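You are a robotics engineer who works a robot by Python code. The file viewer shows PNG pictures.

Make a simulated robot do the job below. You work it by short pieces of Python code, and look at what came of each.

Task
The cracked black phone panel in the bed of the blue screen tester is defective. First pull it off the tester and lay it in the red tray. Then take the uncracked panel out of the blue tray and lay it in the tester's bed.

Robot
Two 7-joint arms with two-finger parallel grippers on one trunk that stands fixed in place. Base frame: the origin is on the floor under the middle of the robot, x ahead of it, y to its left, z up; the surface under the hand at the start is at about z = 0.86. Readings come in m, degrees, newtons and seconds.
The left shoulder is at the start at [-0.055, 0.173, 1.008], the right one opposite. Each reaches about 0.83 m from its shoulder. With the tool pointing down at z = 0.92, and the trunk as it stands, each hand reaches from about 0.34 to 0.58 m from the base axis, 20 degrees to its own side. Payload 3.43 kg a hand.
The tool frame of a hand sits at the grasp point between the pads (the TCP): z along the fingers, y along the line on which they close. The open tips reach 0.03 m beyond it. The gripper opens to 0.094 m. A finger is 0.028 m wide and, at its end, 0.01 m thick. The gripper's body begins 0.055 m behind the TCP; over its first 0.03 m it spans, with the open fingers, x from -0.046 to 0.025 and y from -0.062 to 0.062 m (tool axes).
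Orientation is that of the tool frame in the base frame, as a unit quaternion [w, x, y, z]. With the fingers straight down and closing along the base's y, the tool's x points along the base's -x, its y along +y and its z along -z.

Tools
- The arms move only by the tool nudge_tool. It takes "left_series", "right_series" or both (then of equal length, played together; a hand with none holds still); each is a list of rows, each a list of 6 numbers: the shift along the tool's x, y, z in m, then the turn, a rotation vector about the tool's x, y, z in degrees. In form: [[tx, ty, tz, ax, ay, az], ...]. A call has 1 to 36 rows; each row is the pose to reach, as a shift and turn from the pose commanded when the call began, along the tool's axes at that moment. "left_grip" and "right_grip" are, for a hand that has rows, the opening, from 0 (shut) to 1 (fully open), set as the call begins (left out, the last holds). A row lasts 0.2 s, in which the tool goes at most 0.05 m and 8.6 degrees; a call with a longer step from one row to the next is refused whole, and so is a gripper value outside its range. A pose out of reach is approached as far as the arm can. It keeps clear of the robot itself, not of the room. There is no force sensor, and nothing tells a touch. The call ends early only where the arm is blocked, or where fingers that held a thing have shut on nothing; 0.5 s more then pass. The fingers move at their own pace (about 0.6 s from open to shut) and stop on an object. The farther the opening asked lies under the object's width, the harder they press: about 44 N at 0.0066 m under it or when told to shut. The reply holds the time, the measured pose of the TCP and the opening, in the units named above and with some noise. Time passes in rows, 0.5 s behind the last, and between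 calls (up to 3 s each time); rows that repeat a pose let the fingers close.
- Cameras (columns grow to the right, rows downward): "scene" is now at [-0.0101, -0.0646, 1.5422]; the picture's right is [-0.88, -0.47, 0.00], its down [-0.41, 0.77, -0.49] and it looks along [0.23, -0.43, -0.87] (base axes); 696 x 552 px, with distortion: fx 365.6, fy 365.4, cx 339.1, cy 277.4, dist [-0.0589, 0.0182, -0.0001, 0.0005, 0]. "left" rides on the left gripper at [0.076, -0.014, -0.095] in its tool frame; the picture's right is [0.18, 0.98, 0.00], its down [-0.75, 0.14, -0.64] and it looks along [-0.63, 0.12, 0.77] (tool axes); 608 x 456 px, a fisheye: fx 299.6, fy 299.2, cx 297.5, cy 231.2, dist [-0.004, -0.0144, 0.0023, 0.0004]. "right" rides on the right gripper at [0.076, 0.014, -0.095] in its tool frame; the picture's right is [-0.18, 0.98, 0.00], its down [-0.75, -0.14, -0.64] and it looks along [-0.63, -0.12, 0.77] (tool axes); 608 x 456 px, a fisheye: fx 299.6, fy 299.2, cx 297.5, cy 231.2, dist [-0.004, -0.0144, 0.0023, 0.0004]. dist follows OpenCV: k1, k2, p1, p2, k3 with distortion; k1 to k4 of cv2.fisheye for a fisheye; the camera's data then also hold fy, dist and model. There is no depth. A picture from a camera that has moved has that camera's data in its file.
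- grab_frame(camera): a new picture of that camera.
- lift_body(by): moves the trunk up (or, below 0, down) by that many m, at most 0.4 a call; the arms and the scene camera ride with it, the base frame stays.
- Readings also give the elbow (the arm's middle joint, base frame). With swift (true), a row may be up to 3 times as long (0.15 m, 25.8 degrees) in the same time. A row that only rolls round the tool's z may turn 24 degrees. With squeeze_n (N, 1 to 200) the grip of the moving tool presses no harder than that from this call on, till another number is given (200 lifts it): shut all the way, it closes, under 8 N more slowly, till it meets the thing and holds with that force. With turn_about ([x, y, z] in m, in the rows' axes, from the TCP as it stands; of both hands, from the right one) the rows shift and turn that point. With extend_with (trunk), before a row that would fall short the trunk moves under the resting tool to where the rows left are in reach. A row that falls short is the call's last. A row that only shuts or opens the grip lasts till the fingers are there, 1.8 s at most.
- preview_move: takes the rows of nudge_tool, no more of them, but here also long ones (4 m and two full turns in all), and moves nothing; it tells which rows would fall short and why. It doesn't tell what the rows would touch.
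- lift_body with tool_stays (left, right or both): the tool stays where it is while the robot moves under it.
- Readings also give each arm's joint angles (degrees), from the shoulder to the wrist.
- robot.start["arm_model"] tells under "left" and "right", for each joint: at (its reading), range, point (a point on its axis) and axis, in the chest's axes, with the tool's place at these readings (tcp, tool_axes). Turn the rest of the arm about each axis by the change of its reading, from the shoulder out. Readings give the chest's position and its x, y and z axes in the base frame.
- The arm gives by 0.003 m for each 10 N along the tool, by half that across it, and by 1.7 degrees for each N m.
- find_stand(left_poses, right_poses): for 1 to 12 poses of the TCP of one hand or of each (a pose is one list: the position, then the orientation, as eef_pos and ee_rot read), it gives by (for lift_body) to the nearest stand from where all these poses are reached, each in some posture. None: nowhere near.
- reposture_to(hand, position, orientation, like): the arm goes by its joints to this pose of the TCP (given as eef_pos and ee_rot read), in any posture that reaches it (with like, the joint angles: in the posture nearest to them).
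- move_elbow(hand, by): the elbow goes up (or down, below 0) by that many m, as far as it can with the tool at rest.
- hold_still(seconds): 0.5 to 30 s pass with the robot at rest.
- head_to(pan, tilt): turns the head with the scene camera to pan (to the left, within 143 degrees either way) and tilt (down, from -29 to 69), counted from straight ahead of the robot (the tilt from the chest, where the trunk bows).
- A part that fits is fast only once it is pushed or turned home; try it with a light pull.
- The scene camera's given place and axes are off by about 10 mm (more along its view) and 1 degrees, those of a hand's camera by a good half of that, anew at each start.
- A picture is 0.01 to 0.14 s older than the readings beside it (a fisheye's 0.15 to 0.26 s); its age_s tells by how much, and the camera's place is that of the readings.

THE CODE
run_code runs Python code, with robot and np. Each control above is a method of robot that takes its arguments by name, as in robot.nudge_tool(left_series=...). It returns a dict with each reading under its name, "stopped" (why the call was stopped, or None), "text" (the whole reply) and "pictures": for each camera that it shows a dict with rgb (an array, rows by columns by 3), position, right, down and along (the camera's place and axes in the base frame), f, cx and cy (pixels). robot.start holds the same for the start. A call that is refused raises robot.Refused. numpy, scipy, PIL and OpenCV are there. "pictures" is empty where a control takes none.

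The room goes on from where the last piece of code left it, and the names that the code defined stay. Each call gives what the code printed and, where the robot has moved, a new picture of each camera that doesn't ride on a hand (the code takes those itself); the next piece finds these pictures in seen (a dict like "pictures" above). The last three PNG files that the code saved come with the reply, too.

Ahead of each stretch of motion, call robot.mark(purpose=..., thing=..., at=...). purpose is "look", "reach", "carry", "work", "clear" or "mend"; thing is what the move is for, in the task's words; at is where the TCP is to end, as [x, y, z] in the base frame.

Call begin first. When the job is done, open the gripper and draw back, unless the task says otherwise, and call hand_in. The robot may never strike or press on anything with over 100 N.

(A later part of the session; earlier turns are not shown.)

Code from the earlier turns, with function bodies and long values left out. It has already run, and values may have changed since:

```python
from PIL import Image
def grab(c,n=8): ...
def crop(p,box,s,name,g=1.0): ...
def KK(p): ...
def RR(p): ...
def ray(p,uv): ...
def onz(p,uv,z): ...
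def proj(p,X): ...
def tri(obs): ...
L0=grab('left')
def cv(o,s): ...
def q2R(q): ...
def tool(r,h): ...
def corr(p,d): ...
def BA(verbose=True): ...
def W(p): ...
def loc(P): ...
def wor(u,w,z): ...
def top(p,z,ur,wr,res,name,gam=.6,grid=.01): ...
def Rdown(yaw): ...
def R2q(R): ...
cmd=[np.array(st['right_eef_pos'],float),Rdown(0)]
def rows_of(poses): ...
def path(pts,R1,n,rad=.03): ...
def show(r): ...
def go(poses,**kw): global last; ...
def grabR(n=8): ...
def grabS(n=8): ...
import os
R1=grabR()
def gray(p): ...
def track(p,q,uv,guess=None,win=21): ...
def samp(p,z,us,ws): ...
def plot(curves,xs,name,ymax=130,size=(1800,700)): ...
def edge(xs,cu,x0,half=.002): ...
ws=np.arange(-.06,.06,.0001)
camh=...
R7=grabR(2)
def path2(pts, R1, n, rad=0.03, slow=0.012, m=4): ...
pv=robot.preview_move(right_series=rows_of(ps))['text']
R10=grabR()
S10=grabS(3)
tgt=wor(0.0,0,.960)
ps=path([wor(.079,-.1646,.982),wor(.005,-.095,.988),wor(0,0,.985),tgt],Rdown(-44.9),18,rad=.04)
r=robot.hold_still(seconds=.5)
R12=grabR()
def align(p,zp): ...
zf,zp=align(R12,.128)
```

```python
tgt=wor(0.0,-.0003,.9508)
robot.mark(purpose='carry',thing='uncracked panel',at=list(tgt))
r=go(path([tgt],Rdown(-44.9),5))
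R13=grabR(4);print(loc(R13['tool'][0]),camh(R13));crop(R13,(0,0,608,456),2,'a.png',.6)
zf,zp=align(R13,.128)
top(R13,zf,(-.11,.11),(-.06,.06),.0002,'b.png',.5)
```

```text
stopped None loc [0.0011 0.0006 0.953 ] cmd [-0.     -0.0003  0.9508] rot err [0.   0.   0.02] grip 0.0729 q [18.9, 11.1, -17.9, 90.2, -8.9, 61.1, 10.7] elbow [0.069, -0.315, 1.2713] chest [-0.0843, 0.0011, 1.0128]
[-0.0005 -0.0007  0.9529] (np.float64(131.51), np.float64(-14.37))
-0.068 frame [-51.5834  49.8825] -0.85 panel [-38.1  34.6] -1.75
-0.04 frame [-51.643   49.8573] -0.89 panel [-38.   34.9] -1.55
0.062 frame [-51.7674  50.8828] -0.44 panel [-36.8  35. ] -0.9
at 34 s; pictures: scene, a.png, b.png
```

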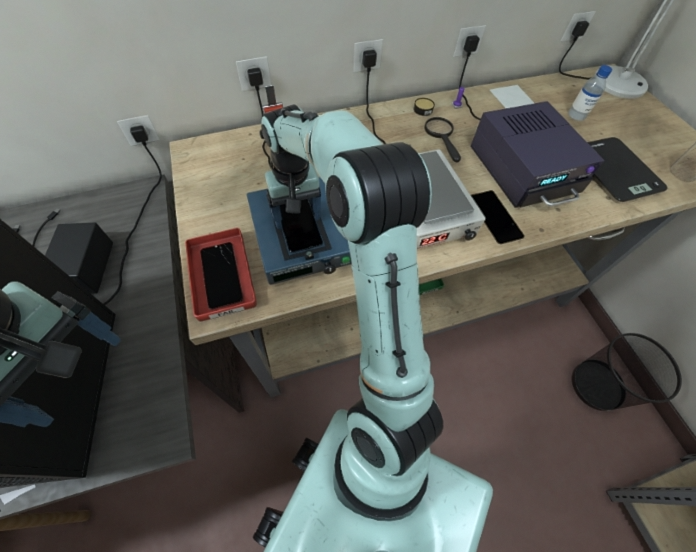

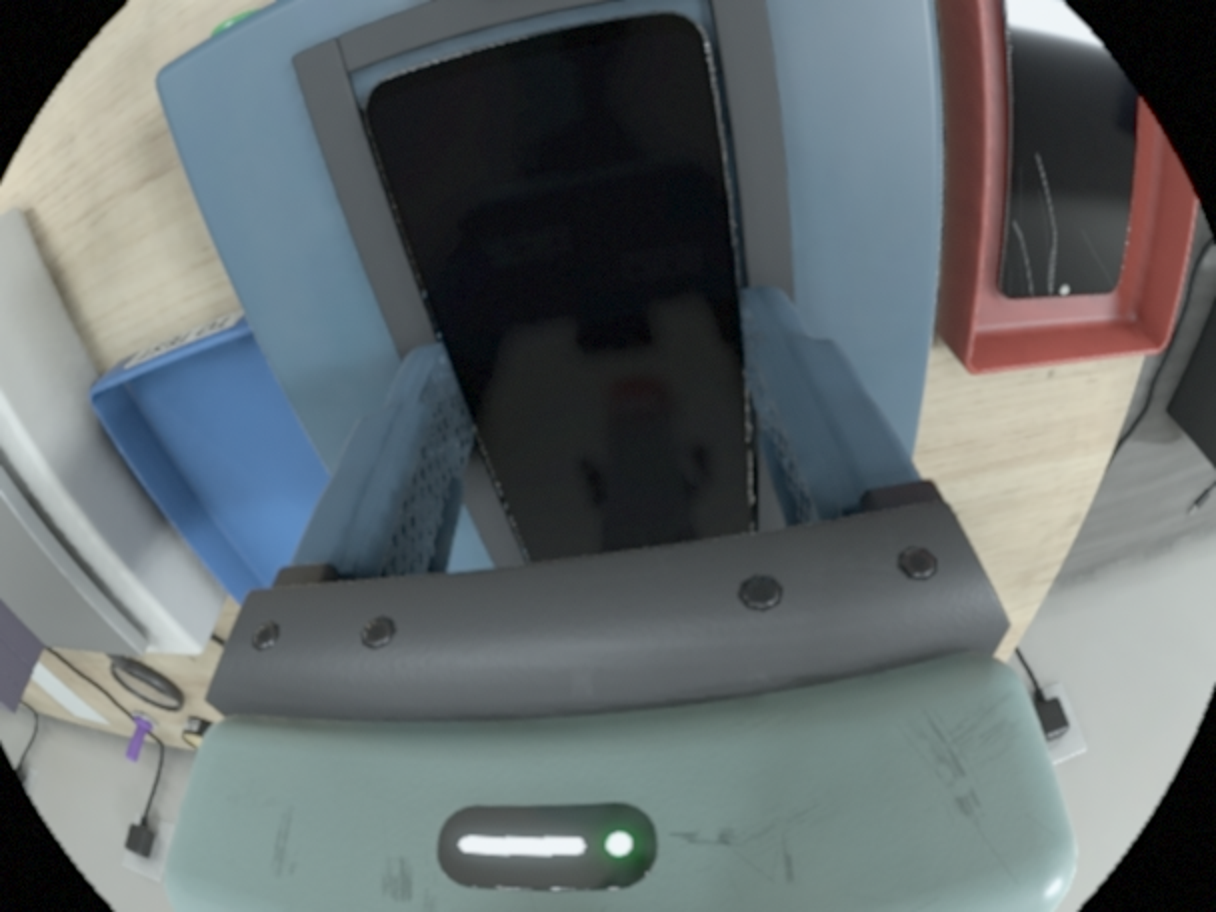

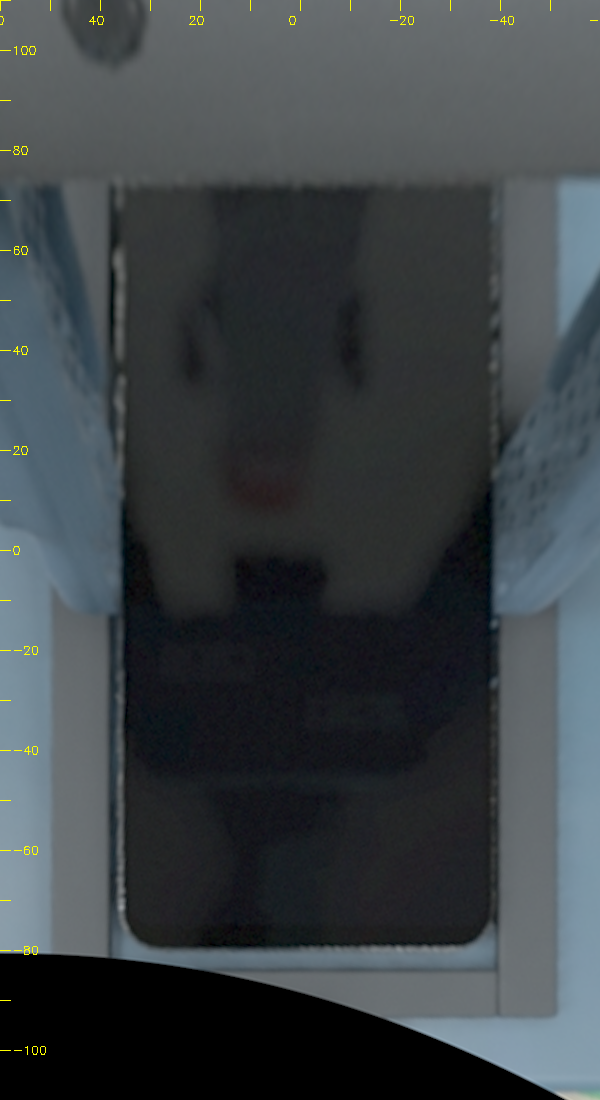

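```python
tgt=wor(-.015,0,1.07)
robot.mark(purpose='clear',thing='uncracked panel',at=list(tgt))
r=go([(cmd[0].copy(),cmd[1].copy())],right_grip=.88)
if r['right_grip_width']>.08:
    r=go(path([wor(0,0,1.0),tgt],Rdown(-44.9),8),right_grip=1)
    r=robot.hold_still(seconds=.5)
R14=grabR();S14=grabS();L14=grab('left');L14['cam']='L'
crop(R14,(0,0,608,456),2,'a.png',.6)
ims=[]
for p in (R1,R14,L0,L14):
    top(p,.9231,(-.11,.11),(-.06,.06),.00025,'b.png',.5);ims.append(np.array(Image.open('b.png')))
Image.fromarray(np.hstack(ims)).save('b.png')
crop(S14,(170,120,420,340),5,'c.png',.6)
h=camh(R14)[0]/1000;align(R14,h-.003)
```

```text
stopped None loc [-0.0006 -0.0017  0.9534] cmd [-0.     -0.0003  0.9508] rot err [0.   0.   0.02] grip 0.0831 q [18.9, 11.0, -17.9, 90.2, -8.9, 61.1, 10.6] elbow [0.0664, -0.3176, 1.2703] chest [-0.0843, 0.0009, 1.0127]
stopped None loc [-0.015   0.      1.0703] cmd [-0.015 -0.     1.07 ] rot err [ 0.06 -0.15  0.02] grip 0.0939 q [14.7, 3.3, -15.9, 79.5, -12.2, 80.1, 13.4] elbow [0.0324, -0.3045, 1.2939] chest [-0.0842, 0.0009, 1.0127]
-0.068 frame [-50.3082  51.1949] 0.44 panel [-35.2  35.4] 0.1
-0.04 frame [-50.3299  51.131 ] 0.4 panel [-35.4  35.3] -0.05
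0.062 frame [-50.195   51.0159] 0.41 panel [-35.1  34.9] -0.1
at 37 s; pictures: scene, a.png, b.png, c.png
```

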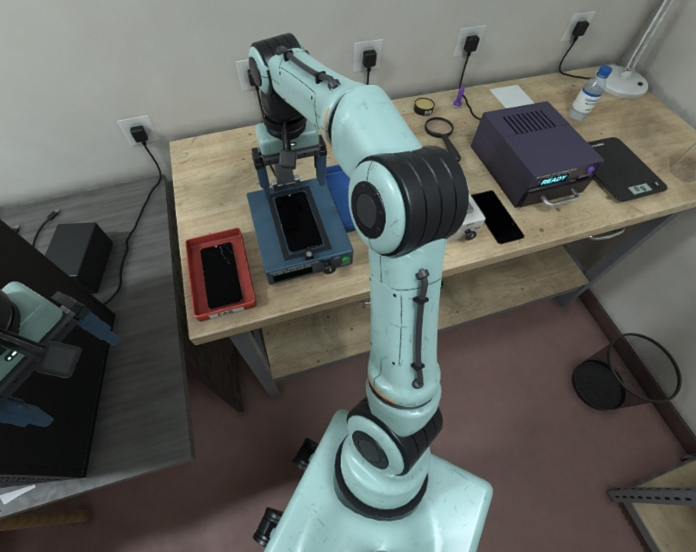

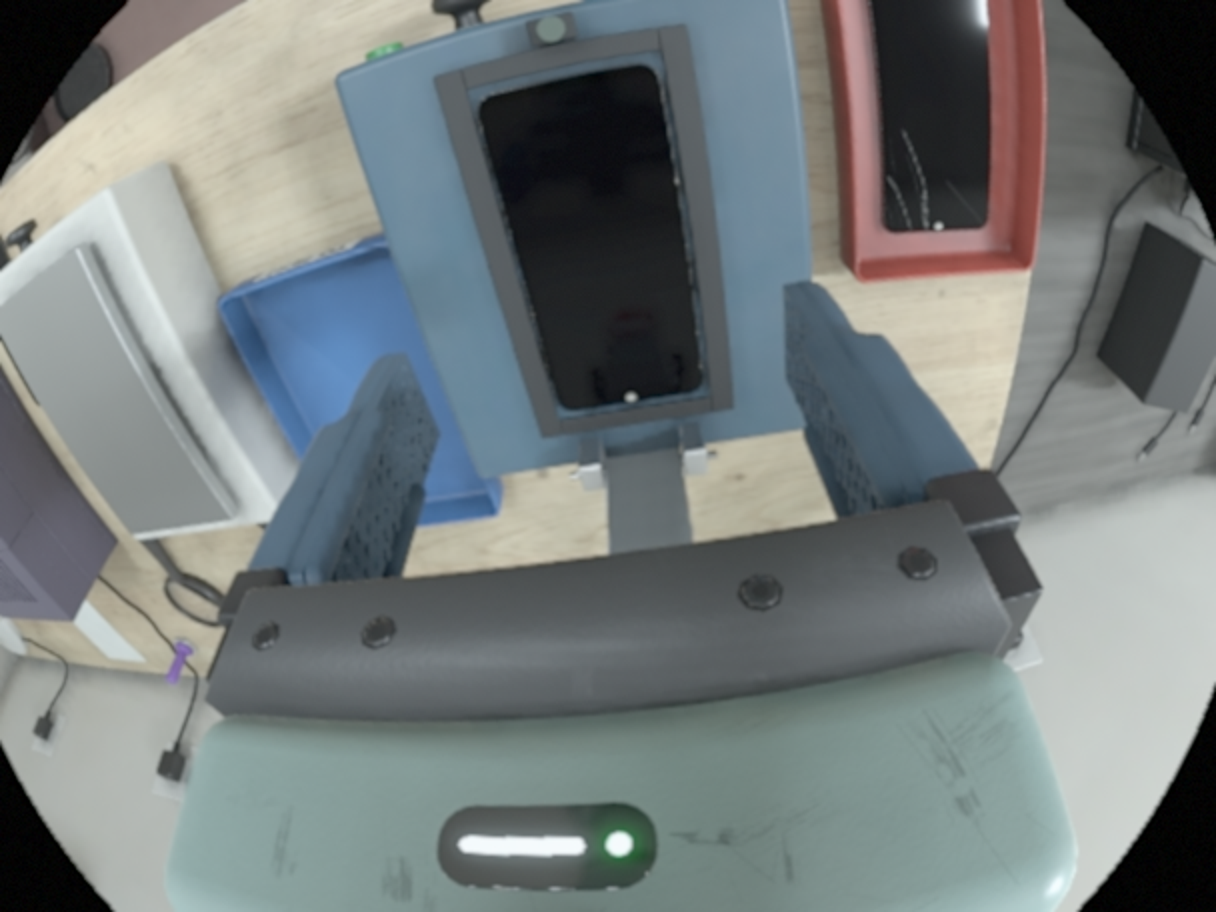

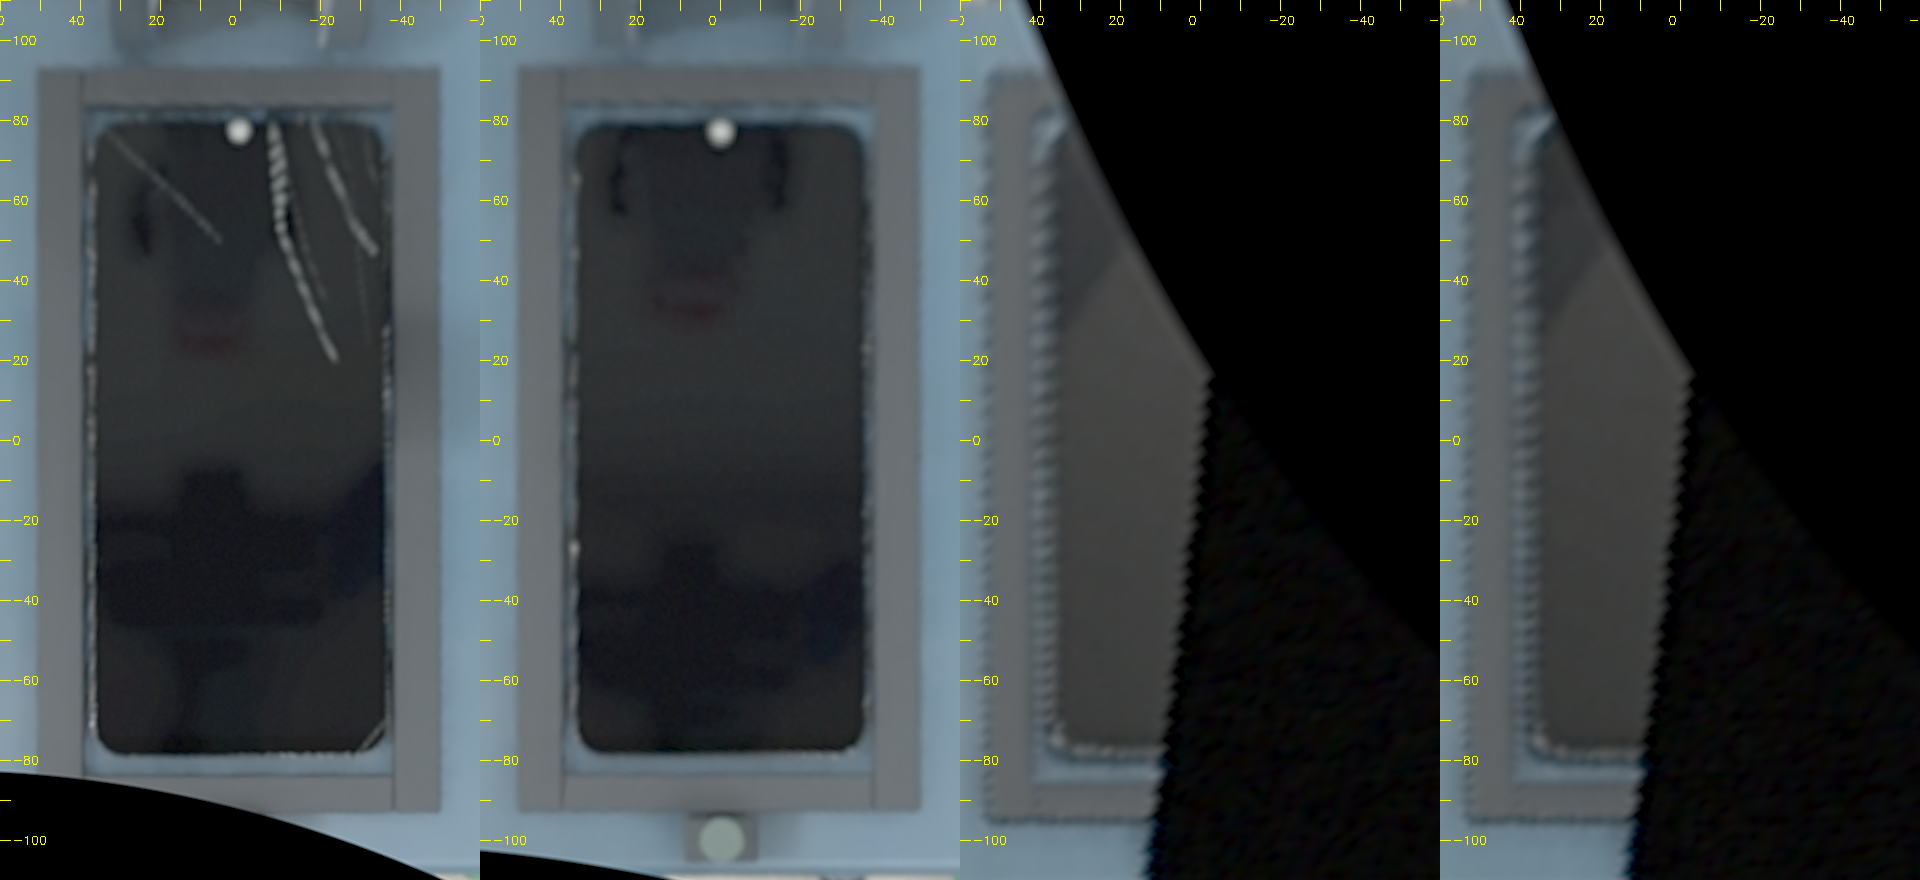

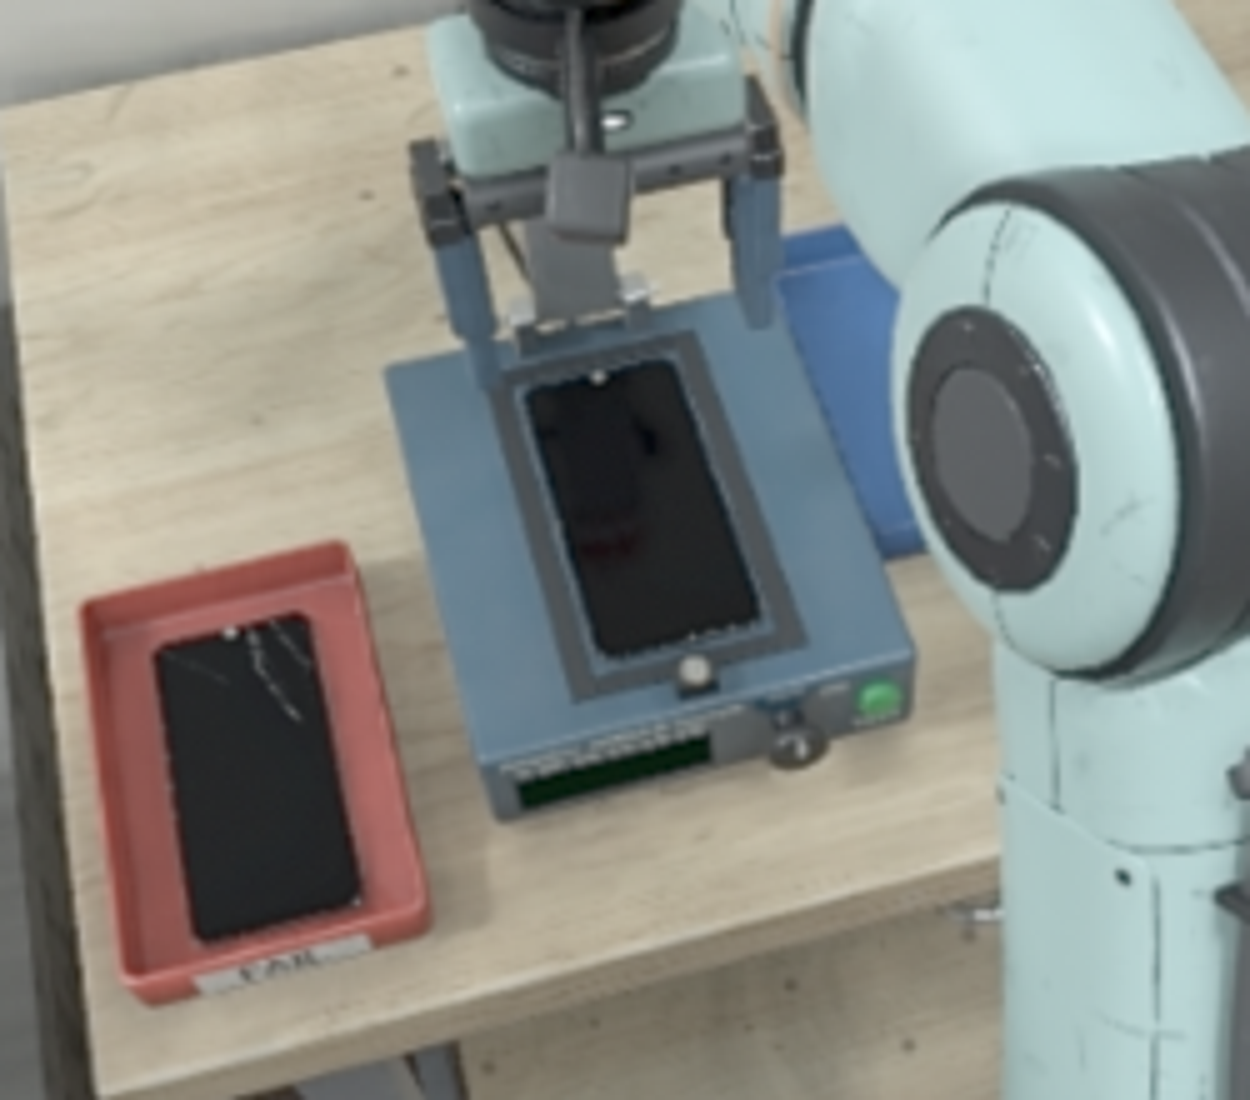

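Request:
hand_in()

```text
Handed in.
```

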